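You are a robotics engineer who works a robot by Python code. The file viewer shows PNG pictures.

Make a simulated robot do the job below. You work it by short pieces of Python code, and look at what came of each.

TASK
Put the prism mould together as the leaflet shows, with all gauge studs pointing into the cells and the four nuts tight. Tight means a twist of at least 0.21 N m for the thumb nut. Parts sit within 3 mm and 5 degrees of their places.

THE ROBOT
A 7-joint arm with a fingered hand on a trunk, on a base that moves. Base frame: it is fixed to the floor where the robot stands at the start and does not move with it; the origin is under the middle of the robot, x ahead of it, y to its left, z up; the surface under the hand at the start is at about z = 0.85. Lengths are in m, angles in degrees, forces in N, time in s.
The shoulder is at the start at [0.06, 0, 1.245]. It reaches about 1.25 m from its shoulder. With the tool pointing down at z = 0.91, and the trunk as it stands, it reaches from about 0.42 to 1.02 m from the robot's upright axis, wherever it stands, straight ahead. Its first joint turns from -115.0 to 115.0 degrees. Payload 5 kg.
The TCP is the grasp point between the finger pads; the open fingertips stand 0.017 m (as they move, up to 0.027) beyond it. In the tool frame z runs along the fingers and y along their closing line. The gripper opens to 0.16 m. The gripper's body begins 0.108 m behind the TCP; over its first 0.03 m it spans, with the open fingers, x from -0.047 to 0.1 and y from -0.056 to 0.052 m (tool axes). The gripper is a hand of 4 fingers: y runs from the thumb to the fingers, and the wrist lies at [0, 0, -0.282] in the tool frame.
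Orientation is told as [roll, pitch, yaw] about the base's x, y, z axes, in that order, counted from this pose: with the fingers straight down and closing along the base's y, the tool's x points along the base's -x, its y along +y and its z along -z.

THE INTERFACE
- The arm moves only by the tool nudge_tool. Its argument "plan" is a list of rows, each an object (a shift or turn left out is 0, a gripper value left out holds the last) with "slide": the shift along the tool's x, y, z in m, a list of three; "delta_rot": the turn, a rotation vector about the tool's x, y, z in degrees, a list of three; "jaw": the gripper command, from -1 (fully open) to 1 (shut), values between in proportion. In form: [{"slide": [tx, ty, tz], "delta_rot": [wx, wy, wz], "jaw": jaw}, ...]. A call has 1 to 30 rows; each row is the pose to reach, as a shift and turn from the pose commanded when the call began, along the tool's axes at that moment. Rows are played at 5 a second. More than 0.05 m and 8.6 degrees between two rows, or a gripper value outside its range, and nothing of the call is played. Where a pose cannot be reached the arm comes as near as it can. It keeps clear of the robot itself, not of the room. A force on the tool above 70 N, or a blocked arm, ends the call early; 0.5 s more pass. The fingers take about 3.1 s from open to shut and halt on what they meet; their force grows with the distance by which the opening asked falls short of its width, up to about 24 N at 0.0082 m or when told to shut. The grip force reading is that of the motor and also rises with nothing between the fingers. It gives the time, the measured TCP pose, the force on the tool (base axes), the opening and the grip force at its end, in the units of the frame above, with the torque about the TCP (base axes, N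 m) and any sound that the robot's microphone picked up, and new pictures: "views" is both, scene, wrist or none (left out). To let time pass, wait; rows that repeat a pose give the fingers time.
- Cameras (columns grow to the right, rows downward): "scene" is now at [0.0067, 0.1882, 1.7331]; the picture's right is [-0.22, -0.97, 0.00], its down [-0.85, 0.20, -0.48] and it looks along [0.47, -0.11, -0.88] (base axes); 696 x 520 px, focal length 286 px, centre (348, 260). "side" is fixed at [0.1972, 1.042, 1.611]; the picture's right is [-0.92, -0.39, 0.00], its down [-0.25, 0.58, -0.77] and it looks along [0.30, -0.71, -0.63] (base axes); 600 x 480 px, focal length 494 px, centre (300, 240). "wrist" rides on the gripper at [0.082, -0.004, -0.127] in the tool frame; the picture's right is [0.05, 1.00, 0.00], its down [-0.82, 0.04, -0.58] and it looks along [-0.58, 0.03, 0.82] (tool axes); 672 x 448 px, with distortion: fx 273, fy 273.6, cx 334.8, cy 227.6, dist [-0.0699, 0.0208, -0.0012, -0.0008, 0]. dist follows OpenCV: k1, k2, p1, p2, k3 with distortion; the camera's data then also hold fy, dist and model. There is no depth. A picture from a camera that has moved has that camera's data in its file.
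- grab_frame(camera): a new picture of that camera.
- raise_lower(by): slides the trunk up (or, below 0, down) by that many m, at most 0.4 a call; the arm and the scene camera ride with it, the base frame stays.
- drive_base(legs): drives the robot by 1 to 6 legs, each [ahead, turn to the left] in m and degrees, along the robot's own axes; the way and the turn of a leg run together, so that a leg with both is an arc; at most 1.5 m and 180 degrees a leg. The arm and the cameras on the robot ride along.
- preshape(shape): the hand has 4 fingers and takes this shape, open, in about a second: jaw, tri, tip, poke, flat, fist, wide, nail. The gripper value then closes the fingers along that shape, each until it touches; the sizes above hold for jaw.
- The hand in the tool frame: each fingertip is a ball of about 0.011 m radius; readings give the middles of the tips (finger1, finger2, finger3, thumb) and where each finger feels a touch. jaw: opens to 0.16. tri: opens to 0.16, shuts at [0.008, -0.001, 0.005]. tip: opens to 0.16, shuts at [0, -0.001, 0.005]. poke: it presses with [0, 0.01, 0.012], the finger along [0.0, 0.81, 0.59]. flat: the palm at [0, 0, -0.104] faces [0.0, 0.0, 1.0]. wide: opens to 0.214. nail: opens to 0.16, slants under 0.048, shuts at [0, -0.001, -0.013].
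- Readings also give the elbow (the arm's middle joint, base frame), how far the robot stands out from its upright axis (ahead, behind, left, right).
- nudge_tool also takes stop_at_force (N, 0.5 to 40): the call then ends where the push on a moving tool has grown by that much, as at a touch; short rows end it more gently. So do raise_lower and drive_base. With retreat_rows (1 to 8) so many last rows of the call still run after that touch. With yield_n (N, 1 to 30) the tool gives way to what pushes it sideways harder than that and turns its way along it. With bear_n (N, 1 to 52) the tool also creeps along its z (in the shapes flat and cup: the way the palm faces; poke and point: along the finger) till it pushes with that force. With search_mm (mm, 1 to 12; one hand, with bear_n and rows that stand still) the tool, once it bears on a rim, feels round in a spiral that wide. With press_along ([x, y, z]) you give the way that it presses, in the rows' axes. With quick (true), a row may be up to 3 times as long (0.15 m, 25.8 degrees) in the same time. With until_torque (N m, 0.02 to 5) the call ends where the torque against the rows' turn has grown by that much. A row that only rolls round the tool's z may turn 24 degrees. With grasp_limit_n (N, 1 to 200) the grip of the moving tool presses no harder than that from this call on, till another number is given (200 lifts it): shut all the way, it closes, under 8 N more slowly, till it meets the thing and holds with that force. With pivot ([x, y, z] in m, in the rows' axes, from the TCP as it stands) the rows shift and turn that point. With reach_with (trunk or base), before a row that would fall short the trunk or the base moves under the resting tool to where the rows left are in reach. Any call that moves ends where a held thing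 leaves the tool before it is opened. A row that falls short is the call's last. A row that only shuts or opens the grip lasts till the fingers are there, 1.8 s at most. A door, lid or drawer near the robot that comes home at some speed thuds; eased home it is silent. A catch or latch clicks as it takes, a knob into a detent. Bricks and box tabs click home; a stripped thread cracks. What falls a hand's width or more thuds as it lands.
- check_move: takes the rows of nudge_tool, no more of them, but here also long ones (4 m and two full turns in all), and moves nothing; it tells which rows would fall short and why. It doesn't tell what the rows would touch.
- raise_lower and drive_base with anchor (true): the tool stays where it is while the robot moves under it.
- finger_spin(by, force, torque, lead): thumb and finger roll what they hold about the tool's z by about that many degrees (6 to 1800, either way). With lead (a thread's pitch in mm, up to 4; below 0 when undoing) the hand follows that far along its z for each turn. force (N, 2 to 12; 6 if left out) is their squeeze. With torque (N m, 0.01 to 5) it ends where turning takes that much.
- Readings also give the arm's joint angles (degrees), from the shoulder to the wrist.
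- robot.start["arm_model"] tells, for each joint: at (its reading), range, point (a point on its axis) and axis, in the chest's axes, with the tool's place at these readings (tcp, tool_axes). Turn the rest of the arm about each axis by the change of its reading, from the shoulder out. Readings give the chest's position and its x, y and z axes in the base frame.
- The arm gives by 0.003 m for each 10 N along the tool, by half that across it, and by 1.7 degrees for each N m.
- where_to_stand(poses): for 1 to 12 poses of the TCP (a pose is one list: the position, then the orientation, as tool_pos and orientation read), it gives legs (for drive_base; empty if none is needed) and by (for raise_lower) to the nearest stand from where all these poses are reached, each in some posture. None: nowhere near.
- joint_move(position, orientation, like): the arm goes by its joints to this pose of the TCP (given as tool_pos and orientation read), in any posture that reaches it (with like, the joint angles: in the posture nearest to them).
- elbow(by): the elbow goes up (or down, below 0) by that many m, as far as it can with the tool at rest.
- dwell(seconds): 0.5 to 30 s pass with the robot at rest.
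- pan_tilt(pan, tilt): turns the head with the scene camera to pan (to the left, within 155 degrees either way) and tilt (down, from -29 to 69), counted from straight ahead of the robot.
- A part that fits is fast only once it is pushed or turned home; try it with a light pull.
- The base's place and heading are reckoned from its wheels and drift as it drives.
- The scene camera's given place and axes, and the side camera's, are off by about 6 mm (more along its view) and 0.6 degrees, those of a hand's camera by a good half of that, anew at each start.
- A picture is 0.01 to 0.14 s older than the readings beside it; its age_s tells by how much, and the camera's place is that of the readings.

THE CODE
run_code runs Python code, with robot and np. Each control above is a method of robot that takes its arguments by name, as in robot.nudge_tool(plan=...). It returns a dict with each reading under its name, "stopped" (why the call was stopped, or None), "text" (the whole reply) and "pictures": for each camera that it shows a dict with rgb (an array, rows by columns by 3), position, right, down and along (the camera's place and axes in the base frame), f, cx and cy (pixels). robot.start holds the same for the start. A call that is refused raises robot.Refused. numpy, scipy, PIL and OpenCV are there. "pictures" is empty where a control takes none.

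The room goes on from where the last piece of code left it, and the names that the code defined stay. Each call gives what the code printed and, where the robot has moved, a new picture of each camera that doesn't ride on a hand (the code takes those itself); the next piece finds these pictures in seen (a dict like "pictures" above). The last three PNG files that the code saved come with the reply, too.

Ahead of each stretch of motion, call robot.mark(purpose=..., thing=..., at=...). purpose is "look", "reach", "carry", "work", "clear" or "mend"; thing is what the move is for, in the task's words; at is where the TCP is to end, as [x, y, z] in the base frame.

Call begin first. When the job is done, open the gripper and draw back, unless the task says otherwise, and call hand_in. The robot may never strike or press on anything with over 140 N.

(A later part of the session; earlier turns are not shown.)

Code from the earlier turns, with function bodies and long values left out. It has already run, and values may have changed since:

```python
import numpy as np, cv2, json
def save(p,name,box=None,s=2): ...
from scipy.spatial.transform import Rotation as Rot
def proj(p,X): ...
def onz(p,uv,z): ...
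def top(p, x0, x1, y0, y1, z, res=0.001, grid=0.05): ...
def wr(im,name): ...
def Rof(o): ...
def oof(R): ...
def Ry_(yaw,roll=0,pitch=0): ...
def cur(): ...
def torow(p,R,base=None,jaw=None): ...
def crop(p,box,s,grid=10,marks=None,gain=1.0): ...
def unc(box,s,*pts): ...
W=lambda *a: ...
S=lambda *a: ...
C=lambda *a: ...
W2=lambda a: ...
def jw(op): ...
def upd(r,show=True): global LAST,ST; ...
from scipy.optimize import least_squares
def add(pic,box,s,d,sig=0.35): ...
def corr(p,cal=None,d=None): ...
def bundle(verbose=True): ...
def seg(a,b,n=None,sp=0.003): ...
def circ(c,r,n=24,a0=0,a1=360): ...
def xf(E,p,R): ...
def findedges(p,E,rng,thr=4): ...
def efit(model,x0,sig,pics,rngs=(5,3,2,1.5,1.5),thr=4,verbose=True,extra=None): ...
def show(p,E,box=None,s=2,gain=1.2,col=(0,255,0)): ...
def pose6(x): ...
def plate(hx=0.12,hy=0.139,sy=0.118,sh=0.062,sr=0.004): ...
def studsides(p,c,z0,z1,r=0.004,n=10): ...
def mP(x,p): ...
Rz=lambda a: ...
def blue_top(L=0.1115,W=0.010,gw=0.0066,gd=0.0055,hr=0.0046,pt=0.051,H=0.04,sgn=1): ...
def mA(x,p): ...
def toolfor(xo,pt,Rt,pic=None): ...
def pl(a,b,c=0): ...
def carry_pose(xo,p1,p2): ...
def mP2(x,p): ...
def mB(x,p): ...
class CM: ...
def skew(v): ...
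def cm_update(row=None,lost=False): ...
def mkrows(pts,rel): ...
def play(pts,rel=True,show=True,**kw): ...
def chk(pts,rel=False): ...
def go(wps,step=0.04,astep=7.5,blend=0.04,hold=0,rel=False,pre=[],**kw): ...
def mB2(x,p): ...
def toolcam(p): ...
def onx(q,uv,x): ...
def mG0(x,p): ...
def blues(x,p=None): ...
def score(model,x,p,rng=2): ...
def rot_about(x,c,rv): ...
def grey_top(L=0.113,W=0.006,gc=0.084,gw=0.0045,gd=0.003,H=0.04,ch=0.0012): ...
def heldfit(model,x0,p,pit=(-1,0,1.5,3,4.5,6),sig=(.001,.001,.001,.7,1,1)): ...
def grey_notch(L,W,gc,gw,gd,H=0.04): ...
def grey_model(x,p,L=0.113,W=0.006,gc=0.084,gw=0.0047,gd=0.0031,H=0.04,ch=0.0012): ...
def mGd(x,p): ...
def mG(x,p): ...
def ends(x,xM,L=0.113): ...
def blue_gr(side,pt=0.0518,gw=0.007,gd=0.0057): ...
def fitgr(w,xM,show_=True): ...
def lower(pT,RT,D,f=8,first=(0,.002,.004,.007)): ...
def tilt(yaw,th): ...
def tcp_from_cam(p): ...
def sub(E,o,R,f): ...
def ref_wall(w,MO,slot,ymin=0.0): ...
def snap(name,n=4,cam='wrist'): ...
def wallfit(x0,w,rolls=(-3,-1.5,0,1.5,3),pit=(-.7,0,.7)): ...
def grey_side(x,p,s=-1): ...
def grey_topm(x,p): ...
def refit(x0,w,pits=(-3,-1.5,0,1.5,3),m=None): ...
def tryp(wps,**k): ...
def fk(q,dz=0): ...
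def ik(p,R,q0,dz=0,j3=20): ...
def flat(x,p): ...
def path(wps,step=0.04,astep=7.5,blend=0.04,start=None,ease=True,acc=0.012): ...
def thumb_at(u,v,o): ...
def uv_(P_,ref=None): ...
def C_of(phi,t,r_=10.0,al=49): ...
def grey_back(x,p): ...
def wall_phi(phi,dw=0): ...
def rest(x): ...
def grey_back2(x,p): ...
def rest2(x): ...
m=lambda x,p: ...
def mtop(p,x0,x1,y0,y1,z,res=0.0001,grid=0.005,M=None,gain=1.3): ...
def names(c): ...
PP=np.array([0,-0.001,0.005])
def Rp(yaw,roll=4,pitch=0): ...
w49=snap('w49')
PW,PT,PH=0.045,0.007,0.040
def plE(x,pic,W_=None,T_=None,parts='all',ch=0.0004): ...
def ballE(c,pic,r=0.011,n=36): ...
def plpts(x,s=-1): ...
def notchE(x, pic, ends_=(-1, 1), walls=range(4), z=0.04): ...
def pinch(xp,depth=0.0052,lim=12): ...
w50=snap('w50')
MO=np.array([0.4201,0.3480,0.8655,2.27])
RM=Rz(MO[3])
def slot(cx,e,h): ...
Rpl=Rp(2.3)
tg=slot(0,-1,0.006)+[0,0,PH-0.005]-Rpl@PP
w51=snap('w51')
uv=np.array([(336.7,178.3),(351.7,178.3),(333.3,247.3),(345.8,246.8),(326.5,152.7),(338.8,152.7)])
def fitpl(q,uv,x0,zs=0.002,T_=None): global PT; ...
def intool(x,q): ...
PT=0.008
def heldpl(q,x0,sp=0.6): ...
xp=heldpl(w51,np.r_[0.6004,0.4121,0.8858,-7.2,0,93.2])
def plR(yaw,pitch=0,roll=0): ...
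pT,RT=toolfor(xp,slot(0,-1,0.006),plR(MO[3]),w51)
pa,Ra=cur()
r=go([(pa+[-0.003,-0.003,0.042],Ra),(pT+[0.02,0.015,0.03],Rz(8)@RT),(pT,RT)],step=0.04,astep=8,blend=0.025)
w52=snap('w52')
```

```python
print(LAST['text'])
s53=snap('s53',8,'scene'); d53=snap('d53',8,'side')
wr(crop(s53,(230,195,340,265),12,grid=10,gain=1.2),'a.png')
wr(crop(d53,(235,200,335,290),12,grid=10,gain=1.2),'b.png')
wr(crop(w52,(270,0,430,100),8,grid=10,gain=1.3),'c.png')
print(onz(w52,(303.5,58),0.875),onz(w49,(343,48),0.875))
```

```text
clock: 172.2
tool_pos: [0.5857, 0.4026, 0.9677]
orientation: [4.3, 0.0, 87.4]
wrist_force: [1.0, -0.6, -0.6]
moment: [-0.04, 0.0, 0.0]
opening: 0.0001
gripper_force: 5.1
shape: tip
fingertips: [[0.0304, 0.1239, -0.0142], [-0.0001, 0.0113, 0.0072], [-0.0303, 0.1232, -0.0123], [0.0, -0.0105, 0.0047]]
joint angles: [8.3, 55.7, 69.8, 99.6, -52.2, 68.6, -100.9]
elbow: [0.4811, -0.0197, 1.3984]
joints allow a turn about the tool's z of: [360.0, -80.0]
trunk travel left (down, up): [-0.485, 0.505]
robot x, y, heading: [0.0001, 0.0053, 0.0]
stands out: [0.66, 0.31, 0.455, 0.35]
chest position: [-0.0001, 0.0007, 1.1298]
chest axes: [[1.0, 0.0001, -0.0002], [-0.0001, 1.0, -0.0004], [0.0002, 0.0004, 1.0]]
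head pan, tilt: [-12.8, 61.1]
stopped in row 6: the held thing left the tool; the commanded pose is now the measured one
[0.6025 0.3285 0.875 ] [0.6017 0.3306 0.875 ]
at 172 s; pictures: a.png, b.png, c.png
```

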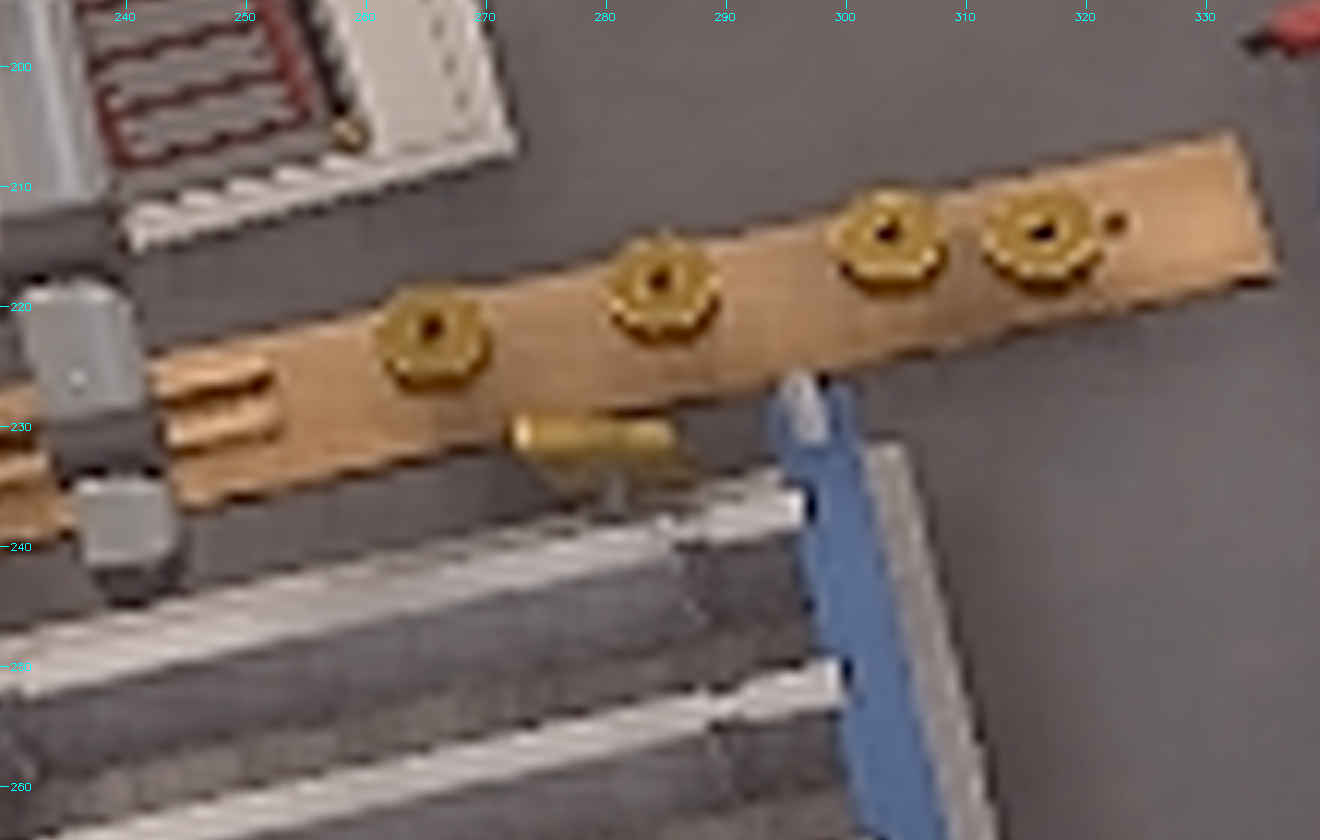

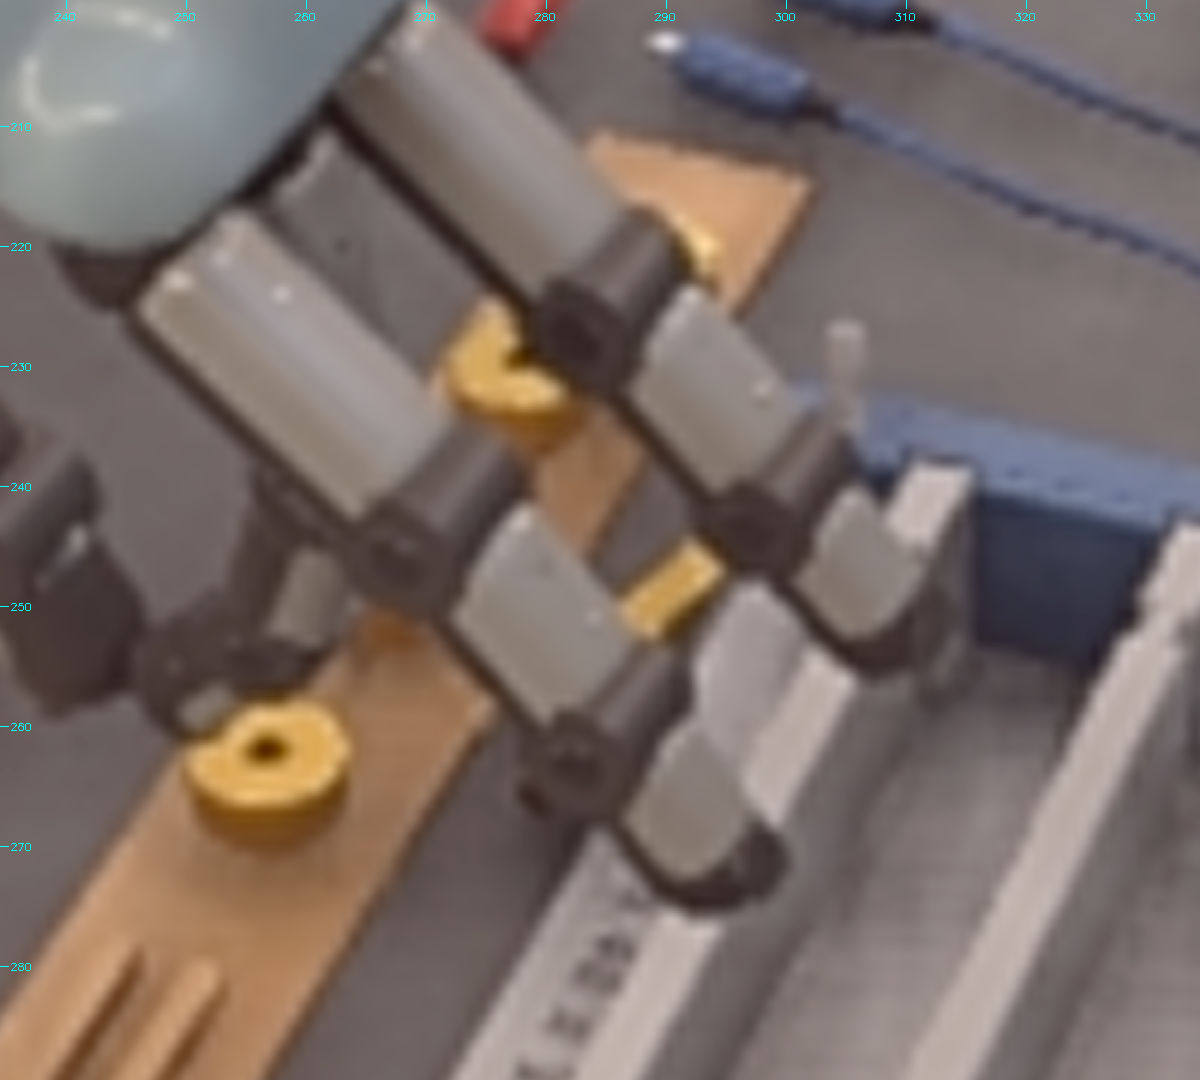

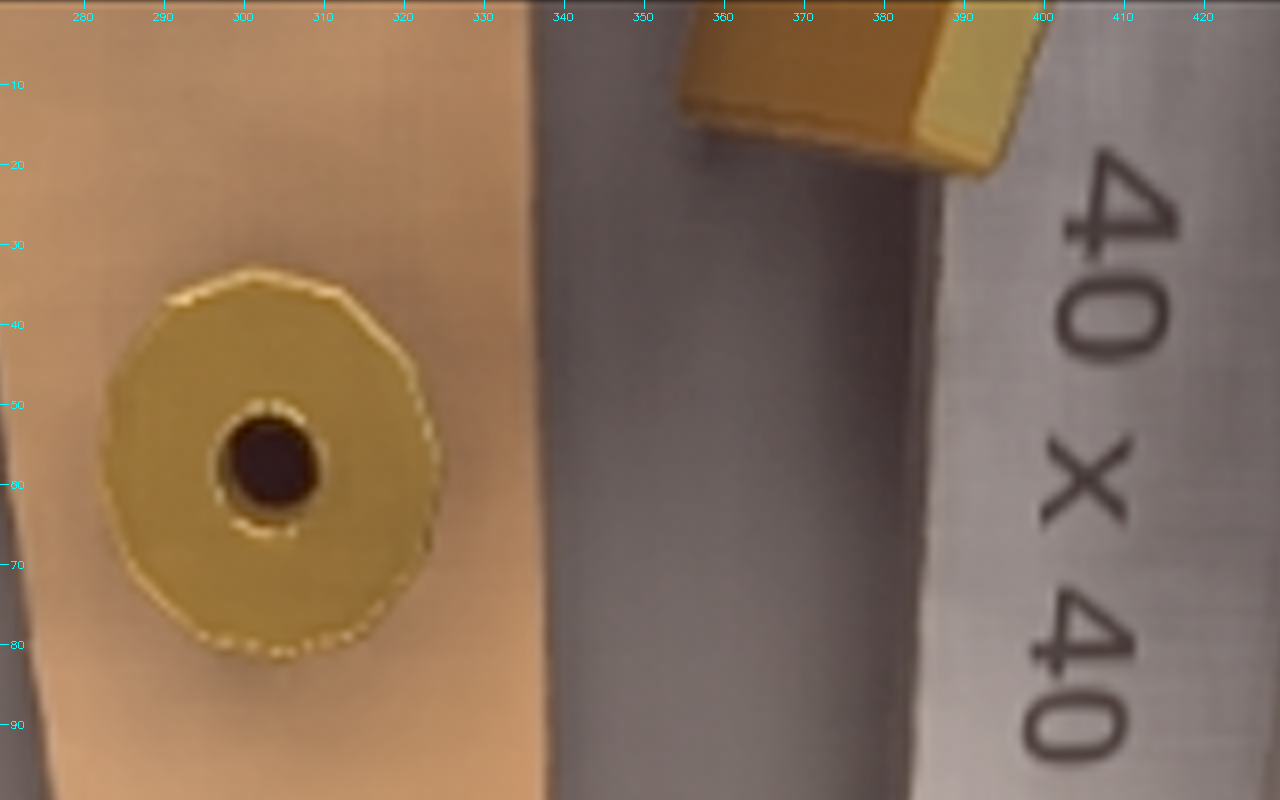

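```python
def boxE(x,pic,W_=None,H_=None):
    W_=W_ or PW; H_=H_ or PH
    po,Ro=pose6(x); c=Ro.T@(pic['position']-po); h=np.array([W_/2,PT/2,H_/2]); c0=np.array([0,0,H_/2]); c=c-c0; E=[]
    for ax in range(3):
        o=[k for k in range(3) if k!=ax]
        for s1 in (-1,1):
            for s2 in (-1,1):
                v1=s1*c[o[0]]>h[o[0]]; v2=s2*c[o[1]]>h[o[1]]
                if v1 or v2:
                    a=np.zeros(3); a[o[0]]=s1*(h[o[0]]-.0003); a[o[1]]=s2*(h[o[1]]-.0003); b=a.copy(); a[ax]=-h[ax]+.0015; b[ax]=h[ax]-.0015
                    E.append(seg(a+c0,b+c0,sp=.003))
    return xf(np.vstack(E),po,Ro)
def cor(x,l): po,Ro=pose6(x); return po+Ro@np.array(l)
a,t=PW/2,PT/2
def ff(z):
    return np.r_[proj(w52,cor(z,[a,-t,PH]))-(383.5,18.7),proj(w52,cor(z,[a,t,PH]))-(394,22),proj(w52,cor(z,[a,-t,0]))-(354.3,14),
      proj(s53,cor(z,[a,0,PH]))-(272.3,230.3),proj(s53,cor(z,[-a,0,PH]))-(286,230.6),(proj(d53,cor(z,[-a,0,PH]))-(293.3,245.3)),(z[2]-0.8515)/0.001,z[4]/0.3]
s_=least_squares(ff,[0.555,0.28,0.851,-8,0,85]); xf1=s_.x; print(xf1,s_.fun.round(1))
xf2=efit(boxE,xf1,[.002,.002,.001,3,.3,5],[w52],rngs=(3,2,1.5))
wr(show(w52,boxE(xf2,w52),(340,0,420,40),14),'a.png'); wr(show(s53,boxE(xf2,s53),(260,215,305,250),24),'b.png'); wr(show(d53,boxE(xf2,d53),(270,235,310,275),24),'c.png')
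print('top centre',cor(xf2,[0,0,PH]),'in mould frame',RM.T@(cor(xf2,[0,0,PH])-MO[:3]),'stud tip',RM.T@(cor(xf2,[0,0.017,PH/2])-MO[:3]))
```

```text
[  0.557    0.2813   0.8527 -20.1186   0.137   78.011 ] [-0.3 -0.6 -0.6 -0.3 -0.2  1.6  1.1  1.6  2.   1.1  2.   0.1  1.2  0.5]
fit [  0.5585   0.2809   0.8527 -22.6832   0.3486  79.6695] 
 sd [0.0004 0.0002 0.001  0.7005 0.286  0.8383] n 35 med 0.53 inl 0.51
top centre [0.5434 0.2839 0.8896] in mould frame [ 0.1206 -0.069   0.0241] stud tip [ 0.1128 -0.0674 -0.0009]
at 172 s; pictures: a.png, b.png, c.png
```

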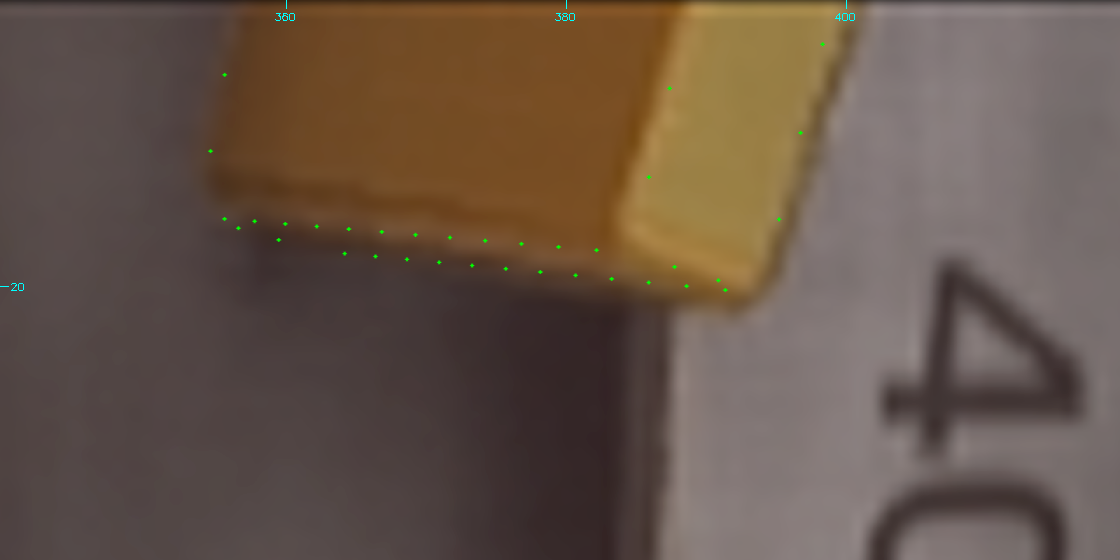

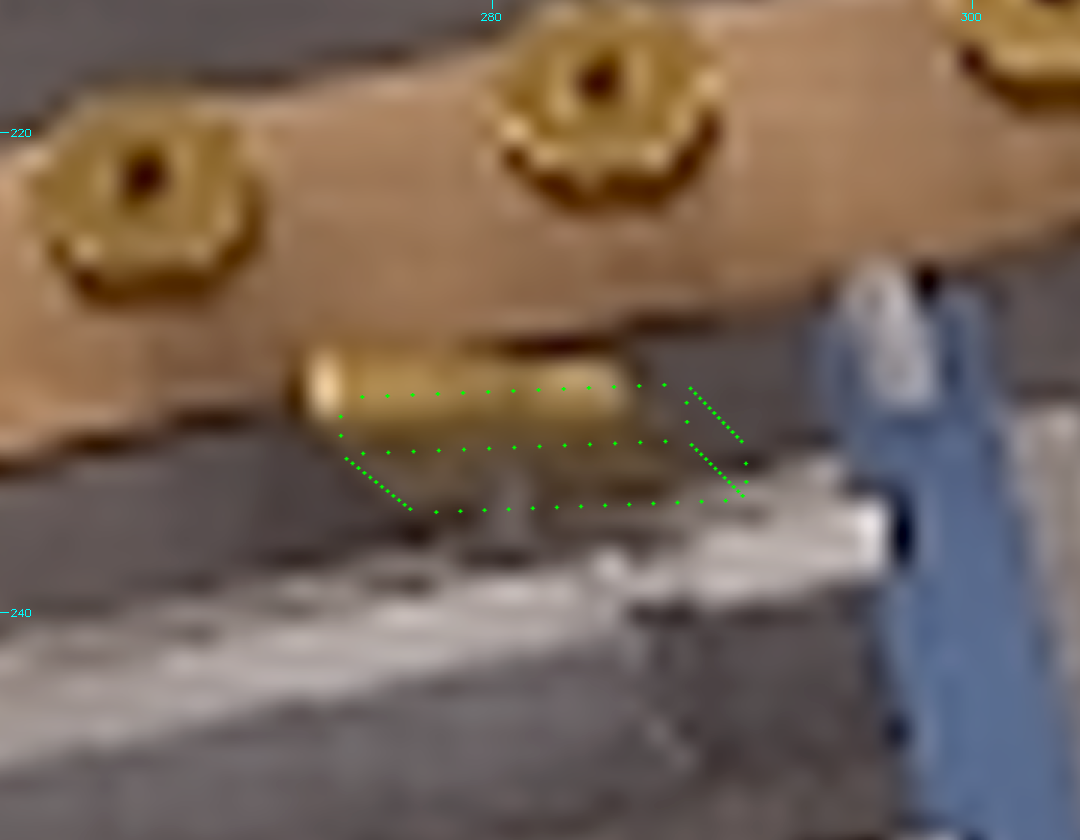

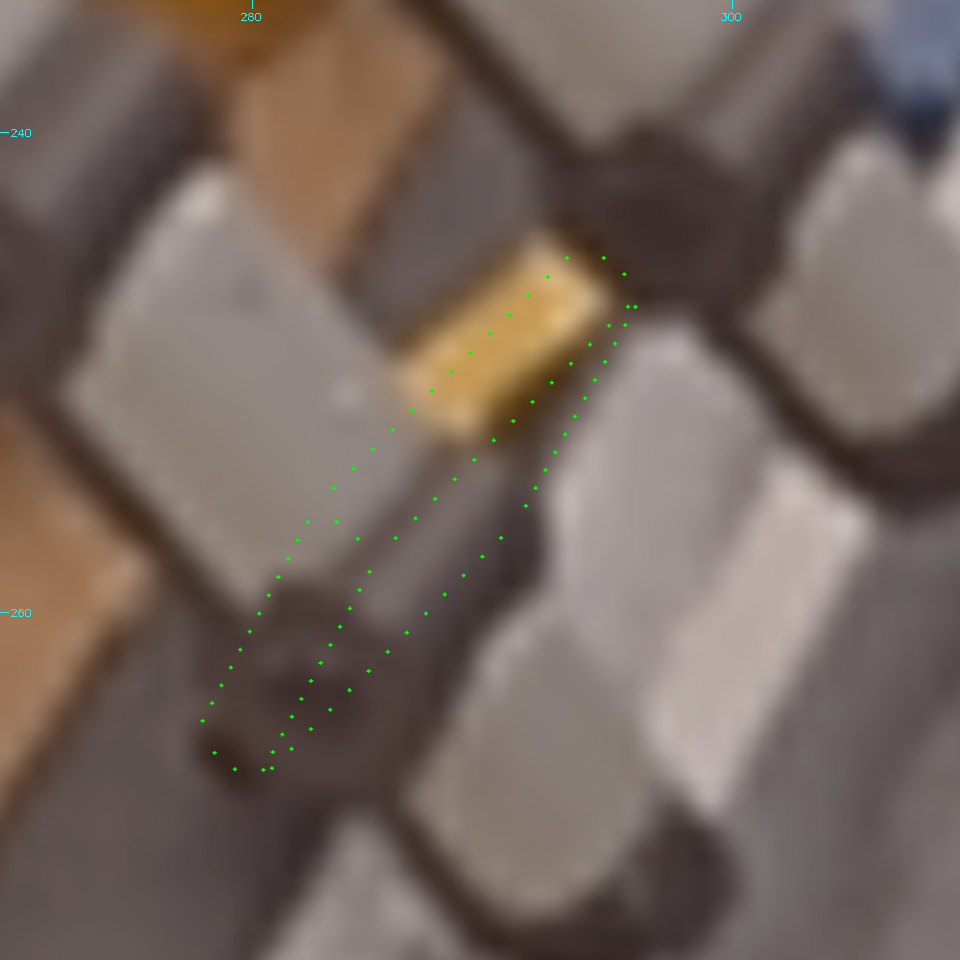

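```python
for W_,H_ in ((0.045,0.040),(0.040,0.045)):
    a=W_/2
    def ff(z):
        return np.r_[proj(w52,cor(z,[a,-t,H_]))-(383.5,18.7),proj(w52,cor(z,[a,t,H_]))-(394.3,22),proj(w52,cor(z,[a,-t,0]))-(354.3,14),
          proj(s53,cor(z,[a,0,H_]))-(272.3,230.5)-z[6:8],proj(s53,cor(z,[-a,0,H_]))-(286,230.6)-z[6:8],(proj(d53,cor(z,[-a,0,H_]))-(293.5,245.3)),(z[2]-0.8515)/0.001,z[4]/0.3,z[6:8]/0.7]
    s_=least_squares(ff,[0.555,0.28,0.851,-8,0,85,0,0]); xf1=s_.x[:6]; print(W_,s_.cost,xf1,s_.fun.round(1))
mdl=lambda x,q:boxE(x,q,0.040,0.045)
xf2=efit(mdl,xf1,[.002,.002,.001,3,.3,3],[w52],rngs=(2,1.5))
wr(show(w52,mdl(xf2,w52),(340,0,420,40),14),'a.png'); wr(show(s53,mdl(xf2,s53),(260,215,305,250),24),'b.png'); wr(show(d53,mdl(xf2,d53),(270,235,310,275),24),'c.png')
print('top centre',cor(xf2,[0,0,.045]),'in mould frame',RM.T@(cor(xf2,[0,0,.045])-MO[:3]),'stud tip',RM.T@(cor(xf2,[0,0.017,.0225])-MO[:3]))
```

```text
0.045 6.47099145399086 [  0.5569   0.2812   0.8523 -20.56     0.1293  77.9402] [-0.  -0.6 -0.6 -0.3 -0.2  1.4  0.4  0.9  1.3  0.6  2.   0.3  0.8  0.4  1.2  1. ]
0.04 1.7417005041396458 [  0.5565   0.2837   0.8518 -17.0328   0.1053  75.103 ] [ 0.  -0.9 -0.1  0.2 -0.3  0.9  0.5  0.1 -0.2  0.4  0.9  0.1  0.3  0.4  0.2  0.4]
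fit [  0.5583   0.2836   0.8517 -17.9851   0.2809  78.071 ] 
 sd [0.0004 0.0002 0.001  0.4949 0.281  0.8653] n 35 med 0.5 inl 0.6
top centre [0.5448 0.2867 0.8945] in mould frame [ 0.1221 -0.0662  0.029 ] stud tip [ 0.1132 -0.0641  0.0024]
at 172 s; pictures: a.png, b.png, c.png
```

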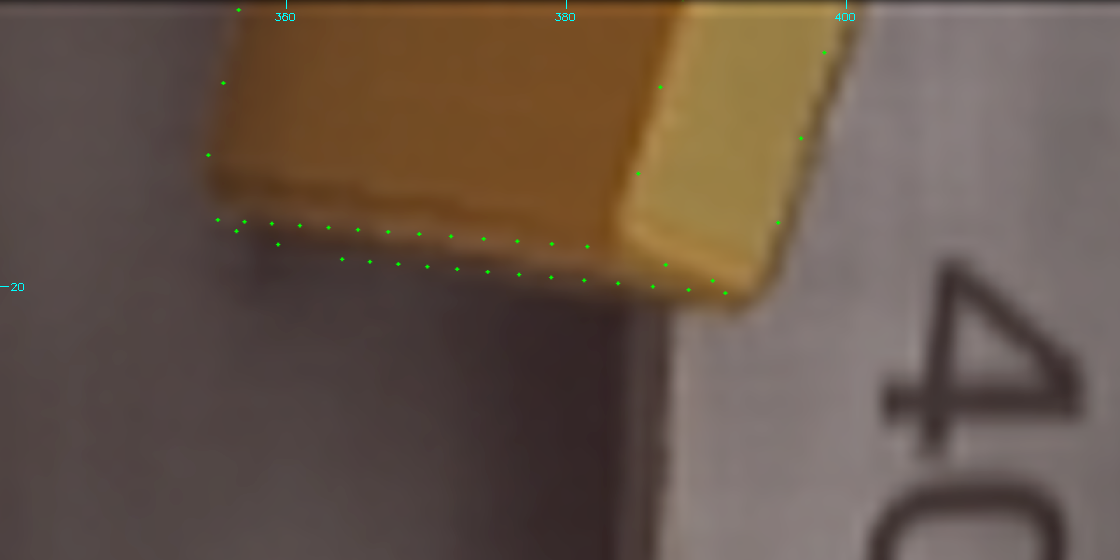

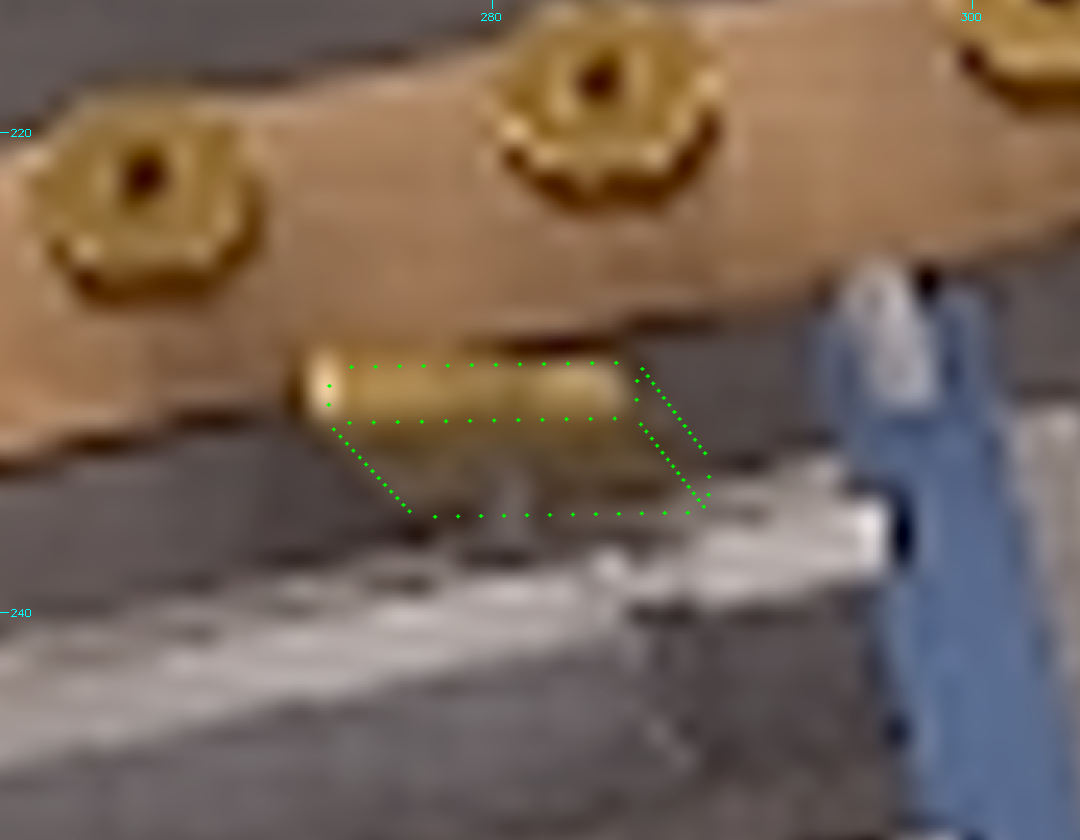

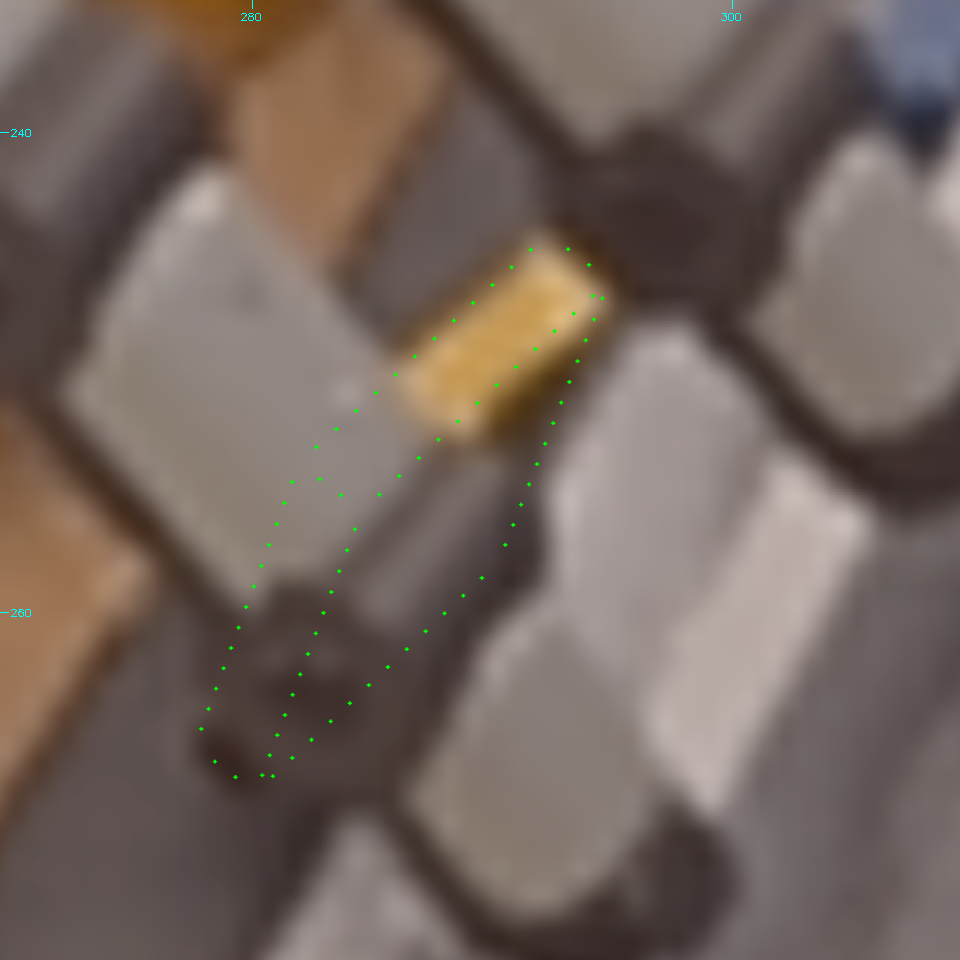

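```python
CM.p,CM.R=cur(); cm_update(None,lost=True)
rack=[np.array([0.5986-0.0375*(y-0.4116),y,0.8956]) for y in (0.4116,0.4755,0.5395,0.6035,0.6675,0.7315)]
PP=np.array([0,0.0015,0.005]); OFF=0.012; DEP=0.010
Rr=Rp(92.3); uy=Rz(2.3)[:,1]
def hover(i,h=0.020): return rack[i]+uy*OFF+[0,0,h]-Rr@PP
robot.mark(purpose='reach',thing='stud plate',at=hover(2,-DEP).tolist())
r=go([(hover(2)+[0,-0.02,0.02],Rr,0.026),(hover(2),Rr,0.026)],step=0.04,blend=0.02)
w54=snap('w54')
x3=np.r_[rack[2]-[0,0,PH],0,0,92.3]
x3=efit(lambda x,q:plE(x,q,parts='rack'),x3,[.002,.002,.0005,2,.2,1.5],[w54],rngs=(3,2,1.5,1.2))
wr(show(w54,plE(x3,w54,parts='rack'),(280,110,400,260),7),'a.png'); print(r['fingertips'])
```

```text
t 174.3 pos [0.5949, 0.553, 0.9175] ori [4.1, -0.2, 92.2] F [0.0, -0.6, 0.1] M [0.02, -0.03, -0.02] open 0.0269 grip 0.1 stopped None
fit [ 0.5937  0.5396  0.8554  2.2056 -0.0178 91.143 ] 
 sd [0.0009 0.0003 0.0005 1.3315 0.1993 0.5017] n 35 med 0.33 inl 0.69
[[0.0303, 0.1237, -0.0158], [0.0007, 0.0231, 0.0059], [-0.0303, 0.1217, -0.0114], [0.0003, -0.0263, 0.0044]]
at 174 s; pictures: scene, side, a.png
```

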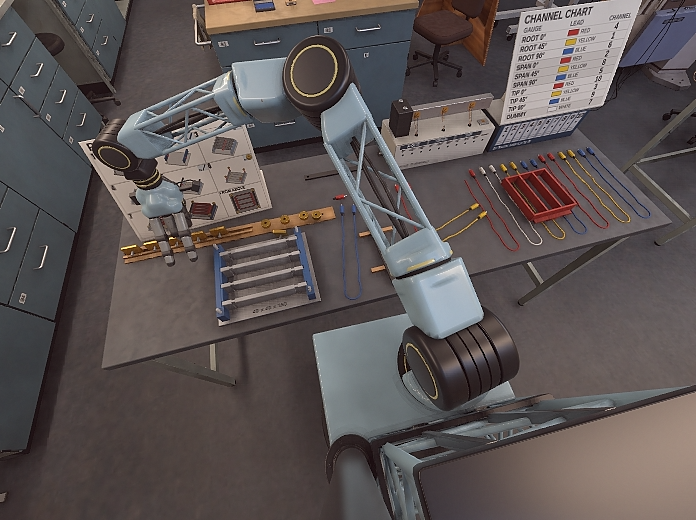

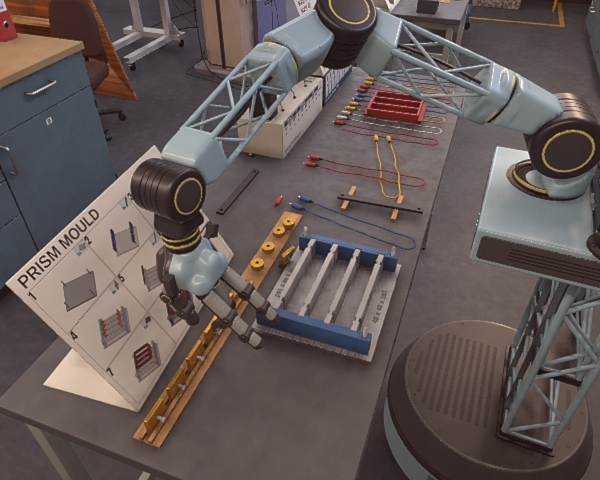

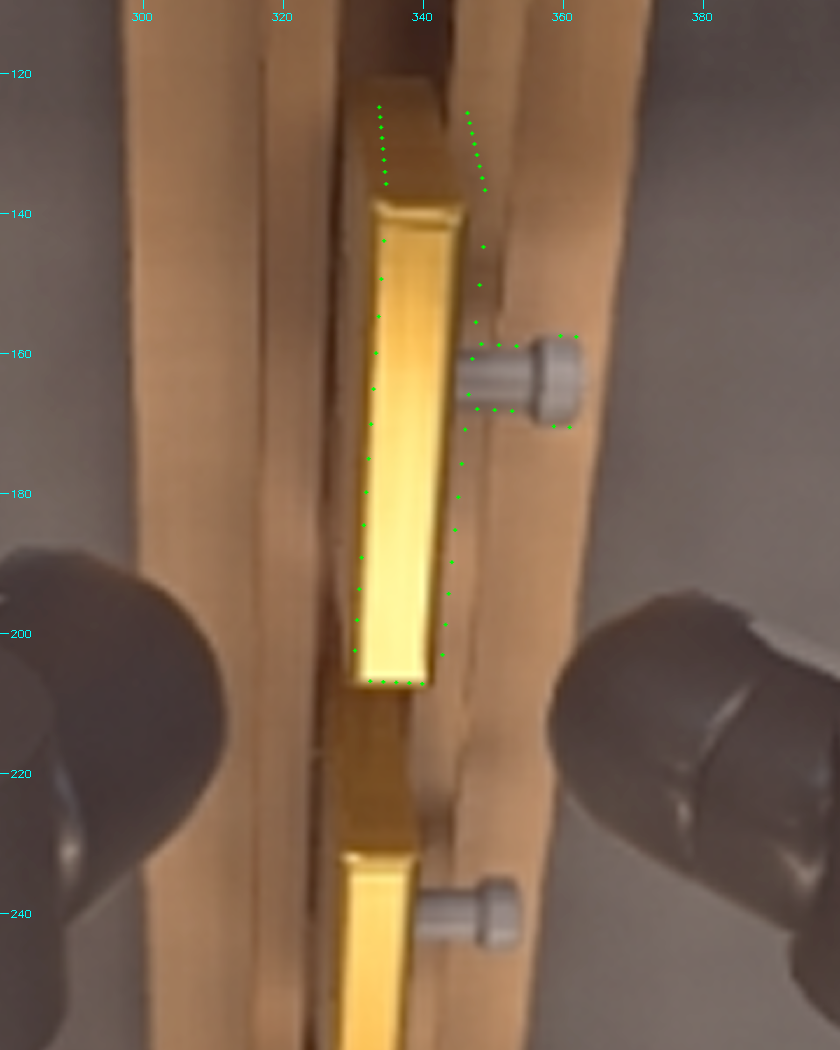

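```python
def plE(x,pic,parts='all',W_=None,H_=None):
    W_=W_ or PW; H=H_ or PH
    po,Ro=pose6(x); c=Ro.T@(pic['position']-po); a=W_/2; t=PT/2
    s=1 if c[0]>0 else -1; E=[]
    for sy in (-1,1):
        E.append(seg([-a+.002,sy*(t-.001),H],[a-.002,sy*(t-.001),H],sp=0.003))
        E.append(seg([s*(a-.001),sy*t,0.012 if parts=='rack' else 0.002],[s*(a-.001),sy*t,H-.002],sp=0.003))
    E.append(seg([-s*(a-.0005),-t+.001,H-.0005],[-s*(a-.0005),t-.001,H-.0005],n=5))
    E.append(seg([s*(a),-t+.0015,H-.001],[s*(a),t-.0015,H-.001],n=4))
    if parts!='rack': E.append(seg([s*a,-t+.001,.001],[s*a,t-.001,.001],n=5))
    v=c-np.array([0,t+.006,H/2]); v[1]=0; v/=np.linalg.norm(v); u=np.array([v[2],0,-v[0]])
    if parts!='nostud':
      for sg in (-1,1):
        E.append(seg(np.array([0,t+.002,H/2])+sg*u*0.003,np.array([0,t+.007,H/2])+sg*u*0.003,n=3))
        E.append(seg(np.array([0,t+.009,H/2])+sg*u*0.004,np.array([0,t+.0115,H/2])+sg*u*0.004,n=2))
    return xf(np.vstack(E),po,Ro)
n_,f_=onz(w54,(338.8,138),0.8953),onz(w54,(335.4,208),0.8953); print(n_,f_)
x3=np.r_[(n_+f_)/2-[0,0,PH],0,0,92.3]
x3=efit(lambda x,q:plE(x,q,parts='rack'),x3,[.001,.001,.0005,1,.2,1],[w54],rngs=(1.5,1.2))
im1=show(w54,plE(x3,w54,parts='rack'),(300,110,380,260),7)
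def pinch(xp,lim=16,off=OFF,dep=DEP,roll=4):
    po,Ro=pose6(xp); tc=po+Ro@[off,0,PH-dep]
    Rg=Rp(xp[5],roll); pg=tc-Rg@PP; pa,Ra=cur(); d=pa[2]-pg[2]
    pts=[(pg+[0,0,h],Rg) for h in (d-0.005,d-0.014,0.008,0.002,0)]
    r=play(pts+[(pg,Rg,0.0)]*2,grasp_limit_n=lim)
    print(r['fingertips'],r.get('touch')); return r,pg,Rg
r,pg,Rg=pinch(x3)
w55=snap('w55'); wr(np.hstack([im1,crop(w55,(280,110,400,260),7)]),'a.png'); print(pg,cur()[0])
```

```text
[0.5975 0.5171 0.8953] [0.5953 0.5623 0.8953]
fit [ 0.5957  0.5401  0.855   0.7695  0.0516 92.2172] 
 sd [0.0004 0.0002 0.0004 0.539  0.1948 0.2775] n 54 med 0.21 inl 0.85
t 177.7 pos [0.5974, 0.5518, 0.89] ori [3.7, -0.2, 92.3] F [-2.4, -0.3, 0.3] M [-0.02, 0.03, 0.03] open 0.005 grip 15.3 stopped None
[[0.0303, 0.1077, -0.0019], [-0.0004, 0.0116, 0.0058], [-0.0303, 0.1093, -0.002], [0.0, -0.0138, 0.003]] [None, [0.0, 0.0041, 0.006], None, [0.0003, -0.0039, 0.0033]]
[0.5974 0.5522 0.8898] [0.5965 0.5513 0.8912]
at 178 s; pictures: scene, side, a.png
```

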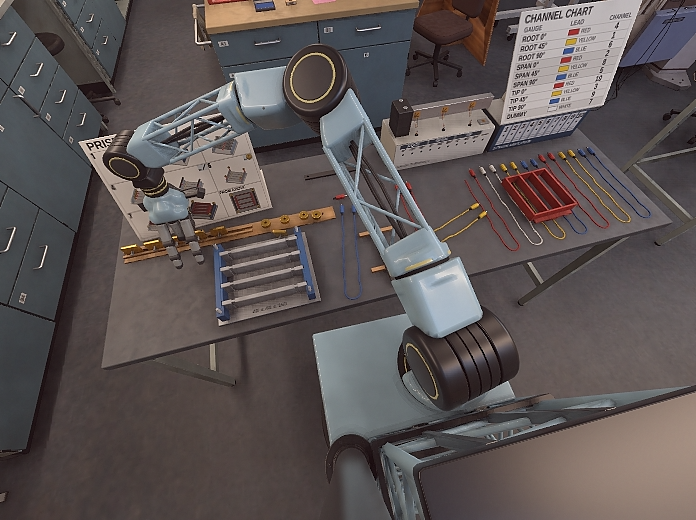

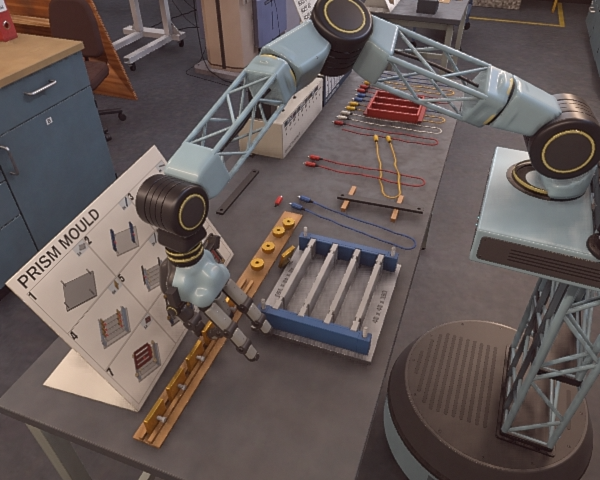

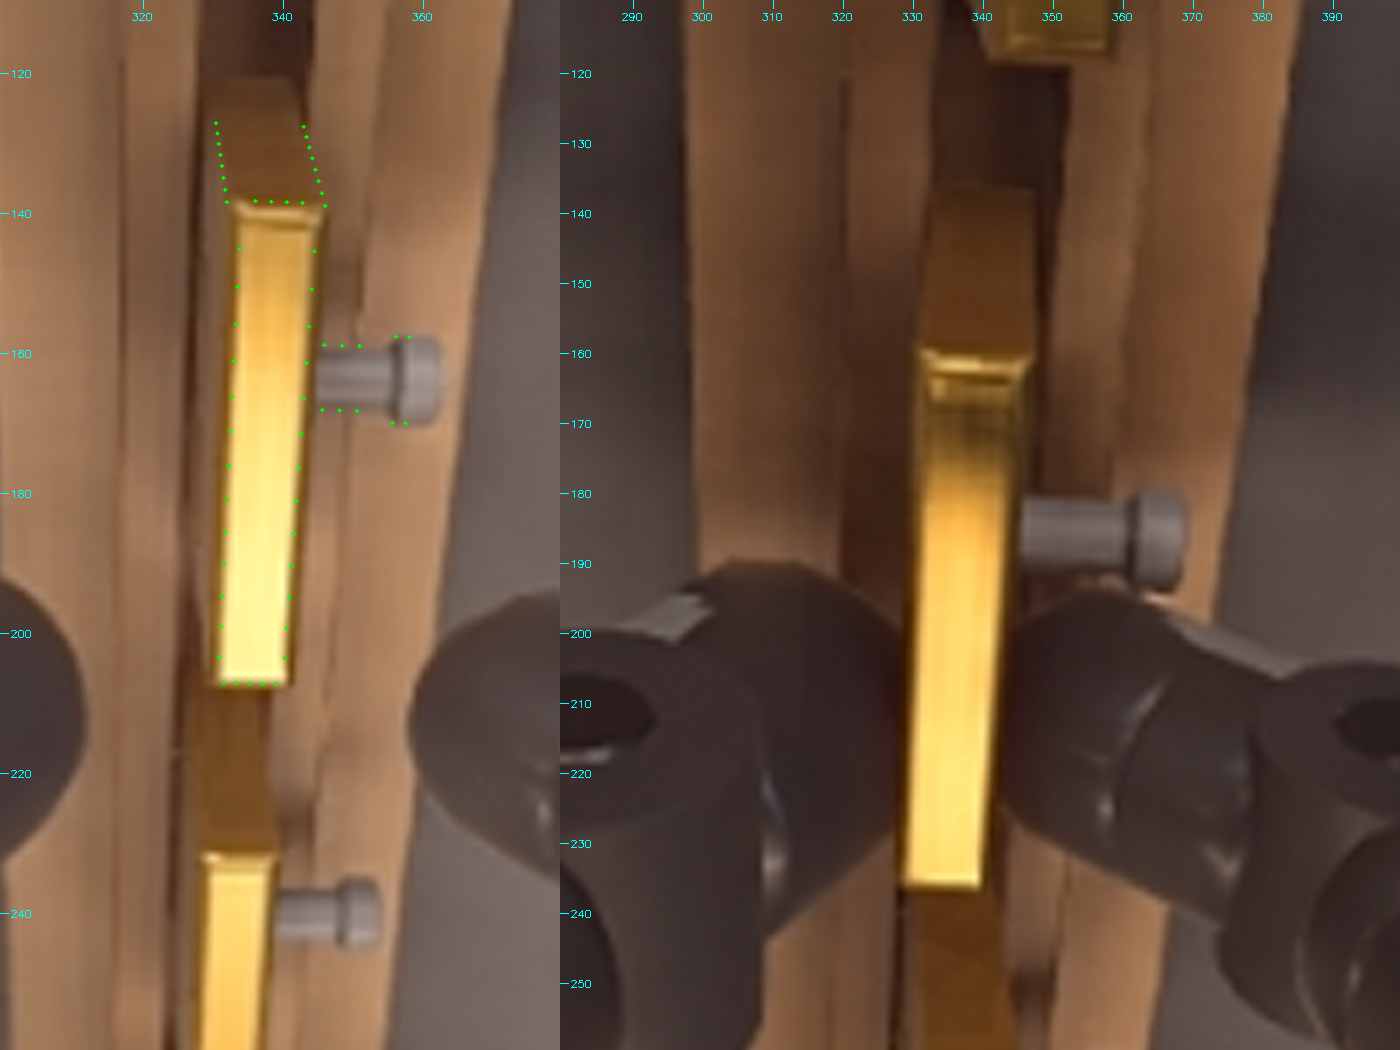

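```python
PP=np.array([0,-0.0005,0.005])
pa,Ra=cur()
robot.mark(purpose='carry',thing='stud plate',at=(slot(0,-1,-0.02)+[0.012,0,0.035]).tolist())
r=play([(pa+[-0.0015,0,h],Ra) for h in (0.002,0.007,0.014,0.022)])
print(r['fingertips'],r.get('touch'))
w56=snap('w56')
def heldpl(q,x0,sp=1.0,sz=0.002,rngs=(2,1.5,1.2),**kw):
    return efit(lambda x,q:plE(x,q,**kw),x0,[.002,.002,sz,4,sp,2],[q],rngs=rngs)
x55=heldpl(w55,x3+[0.0003,-.0005,0.001,3,0,0],sp=0.2,sz=0.0007,parts='rack'); intool(x55,w55)
x56=heldpl(w56,carry_pose(x55,w55,w56),sz=0.0005); intool(x56,w56)
wr(np.hstack([show(w55,plE(x55,w55),(300,120,390,250),7),show(w56,plE(x56,w56),(300,120,390,250),7)]),'a.png')
```

```text
t 178.8 pos [0.5951, 0.5528, 0.9131] ori [3.6, -0.3, 92.4] F [-0.5, -0.2, -1.6] M [0.03, 0.02, -0.02] open 0.0058 grip 16.0 stopped None
[[0.0299, 0.0944, 0.0046], [-0.0004, 0.0116, 0.0058], [-0.0304, 0.0955, 0.0037], [0.0, -0.0138, 0.003]] [None, [0.0004, 0.0037, 0.0062], None, [0.0, -0.0041, 0.0031]]
fit [ 0.5945  0.5399  0.8562  5.7317  0.1127 92.4292] 
 sd [0.0003 0.0003 0.0004 0.4862 0.1811 0.2743] n 59 med 0.2 inl 0.86
top centre in tool [ 0.0112 -0.0012 -0.0048] axes [[-1.0, 0.001, 0.004], [0.001, 0.999, -0.036], [-0.005, -0.036, -0.999]]
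fit [ 0.5951  0.5419  0.8788  2.1104 -0.6024 92.266 ] 
 sd [0.0002 0.0002 0.0003 0.3283 0.2551 0.2955] n 71 med 0.18 inl 0.86
top centre in tool [ 0.0114 -0.0008 -0.0049] axes [[-1.0, 0.0, -0.006], [-0.0, 1.0, 0.026], [0.006, 0.026, -1.0]]
at 179 s; pictures: scene, side, a.png
```

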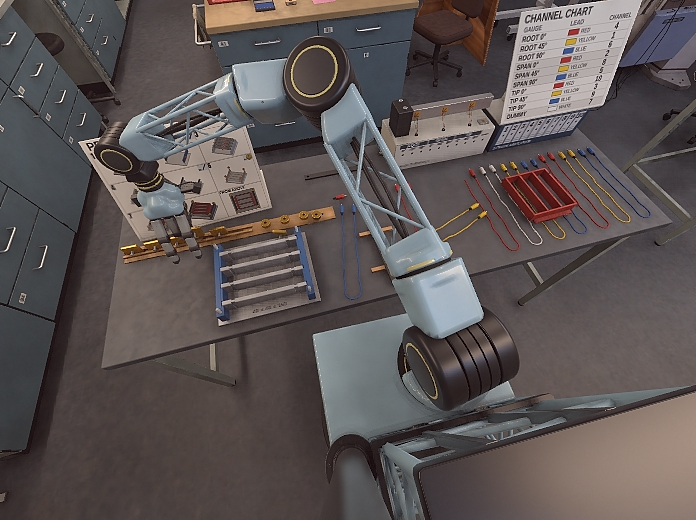

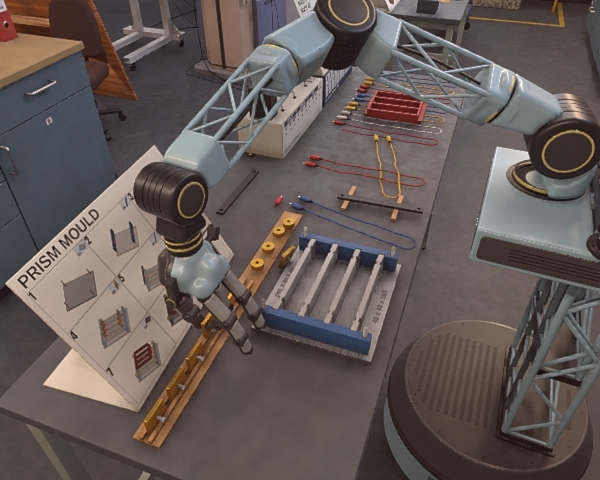

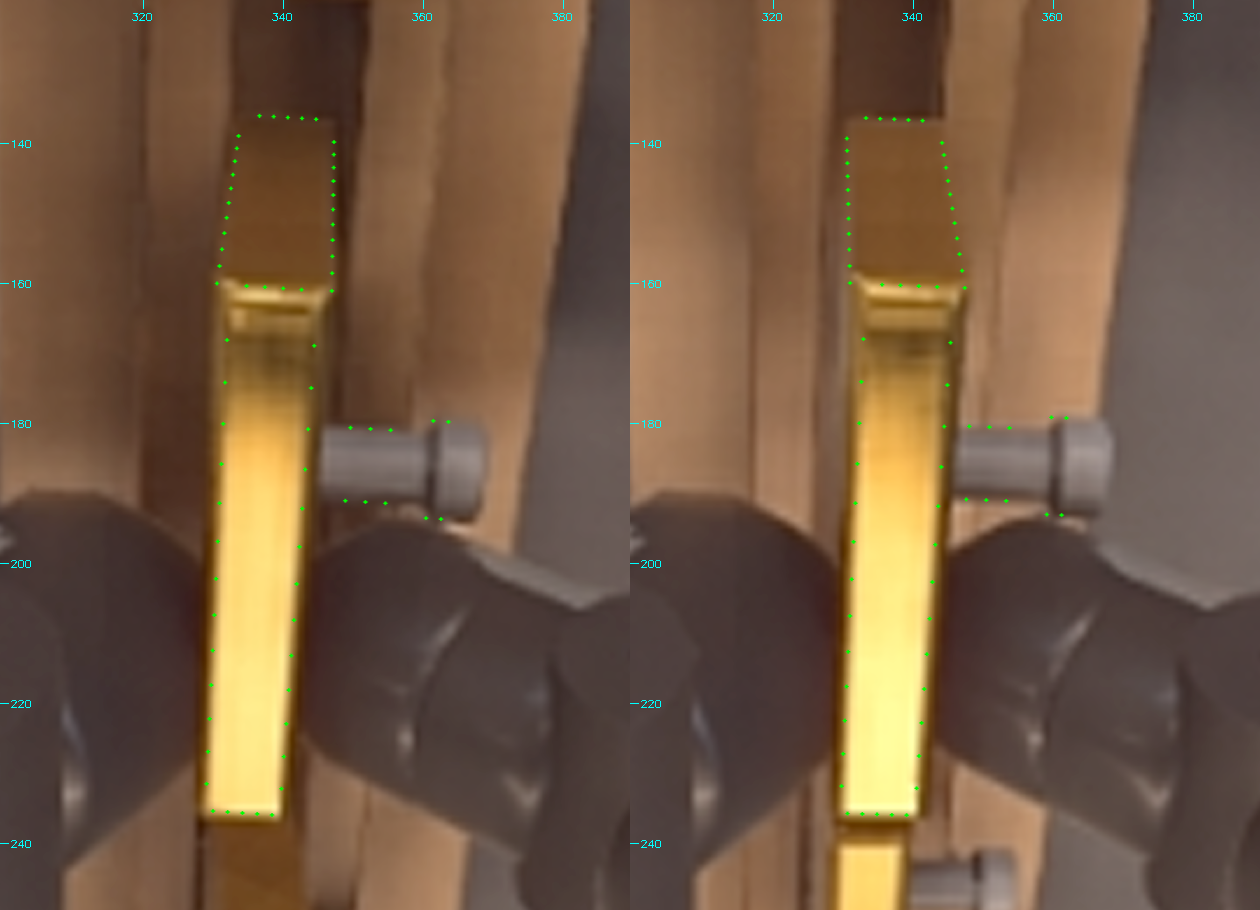

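```python
for k in range(2):
    r=upd(robot.dwell(seconds=1.0)); print(r['fingertips'],r.get('touch'))
```

```text
t 179.8 pos [0.5952, 0.5525, 0.9128] ori [3.6, -0.2, 92.4] F [-0.4, -0.1, -1.1] M [0.02, -0.02, 0.02] open 0.0058 grip 16.3 stopped None
[[0.0299, 0.0944, 0.0046], [-0.0004, 0.0116, 0.0058], [-0.0304, 0.0955, 0.0037], [0.0, -0.0138, 0.003]] [None, [0.0002, 0.0042, 0.0058], None, [0.0005, -0.0043, 0.0027]]
t 180.8 pos [0.5952, 0.5525, 0.9128] ori [3.6, -0.2, 92.4] F [-0.2, 0.2, -0.8] M [0.02, 0.01, 0.0] open 0.0058 grip 16.4 stopped None
[[0.0299, 0.0944, 0.0046], [-0.0004, 0.0116, 0.0058], [-0.0304, 0.0955, 0.0037], [0.0, -0.0138, 0.003]] [None, [0.0005, 0.0034, 0.0068], None, [0.0004, -0.0041, 0.0021]]
at 181 s; pictures: scene, side
```

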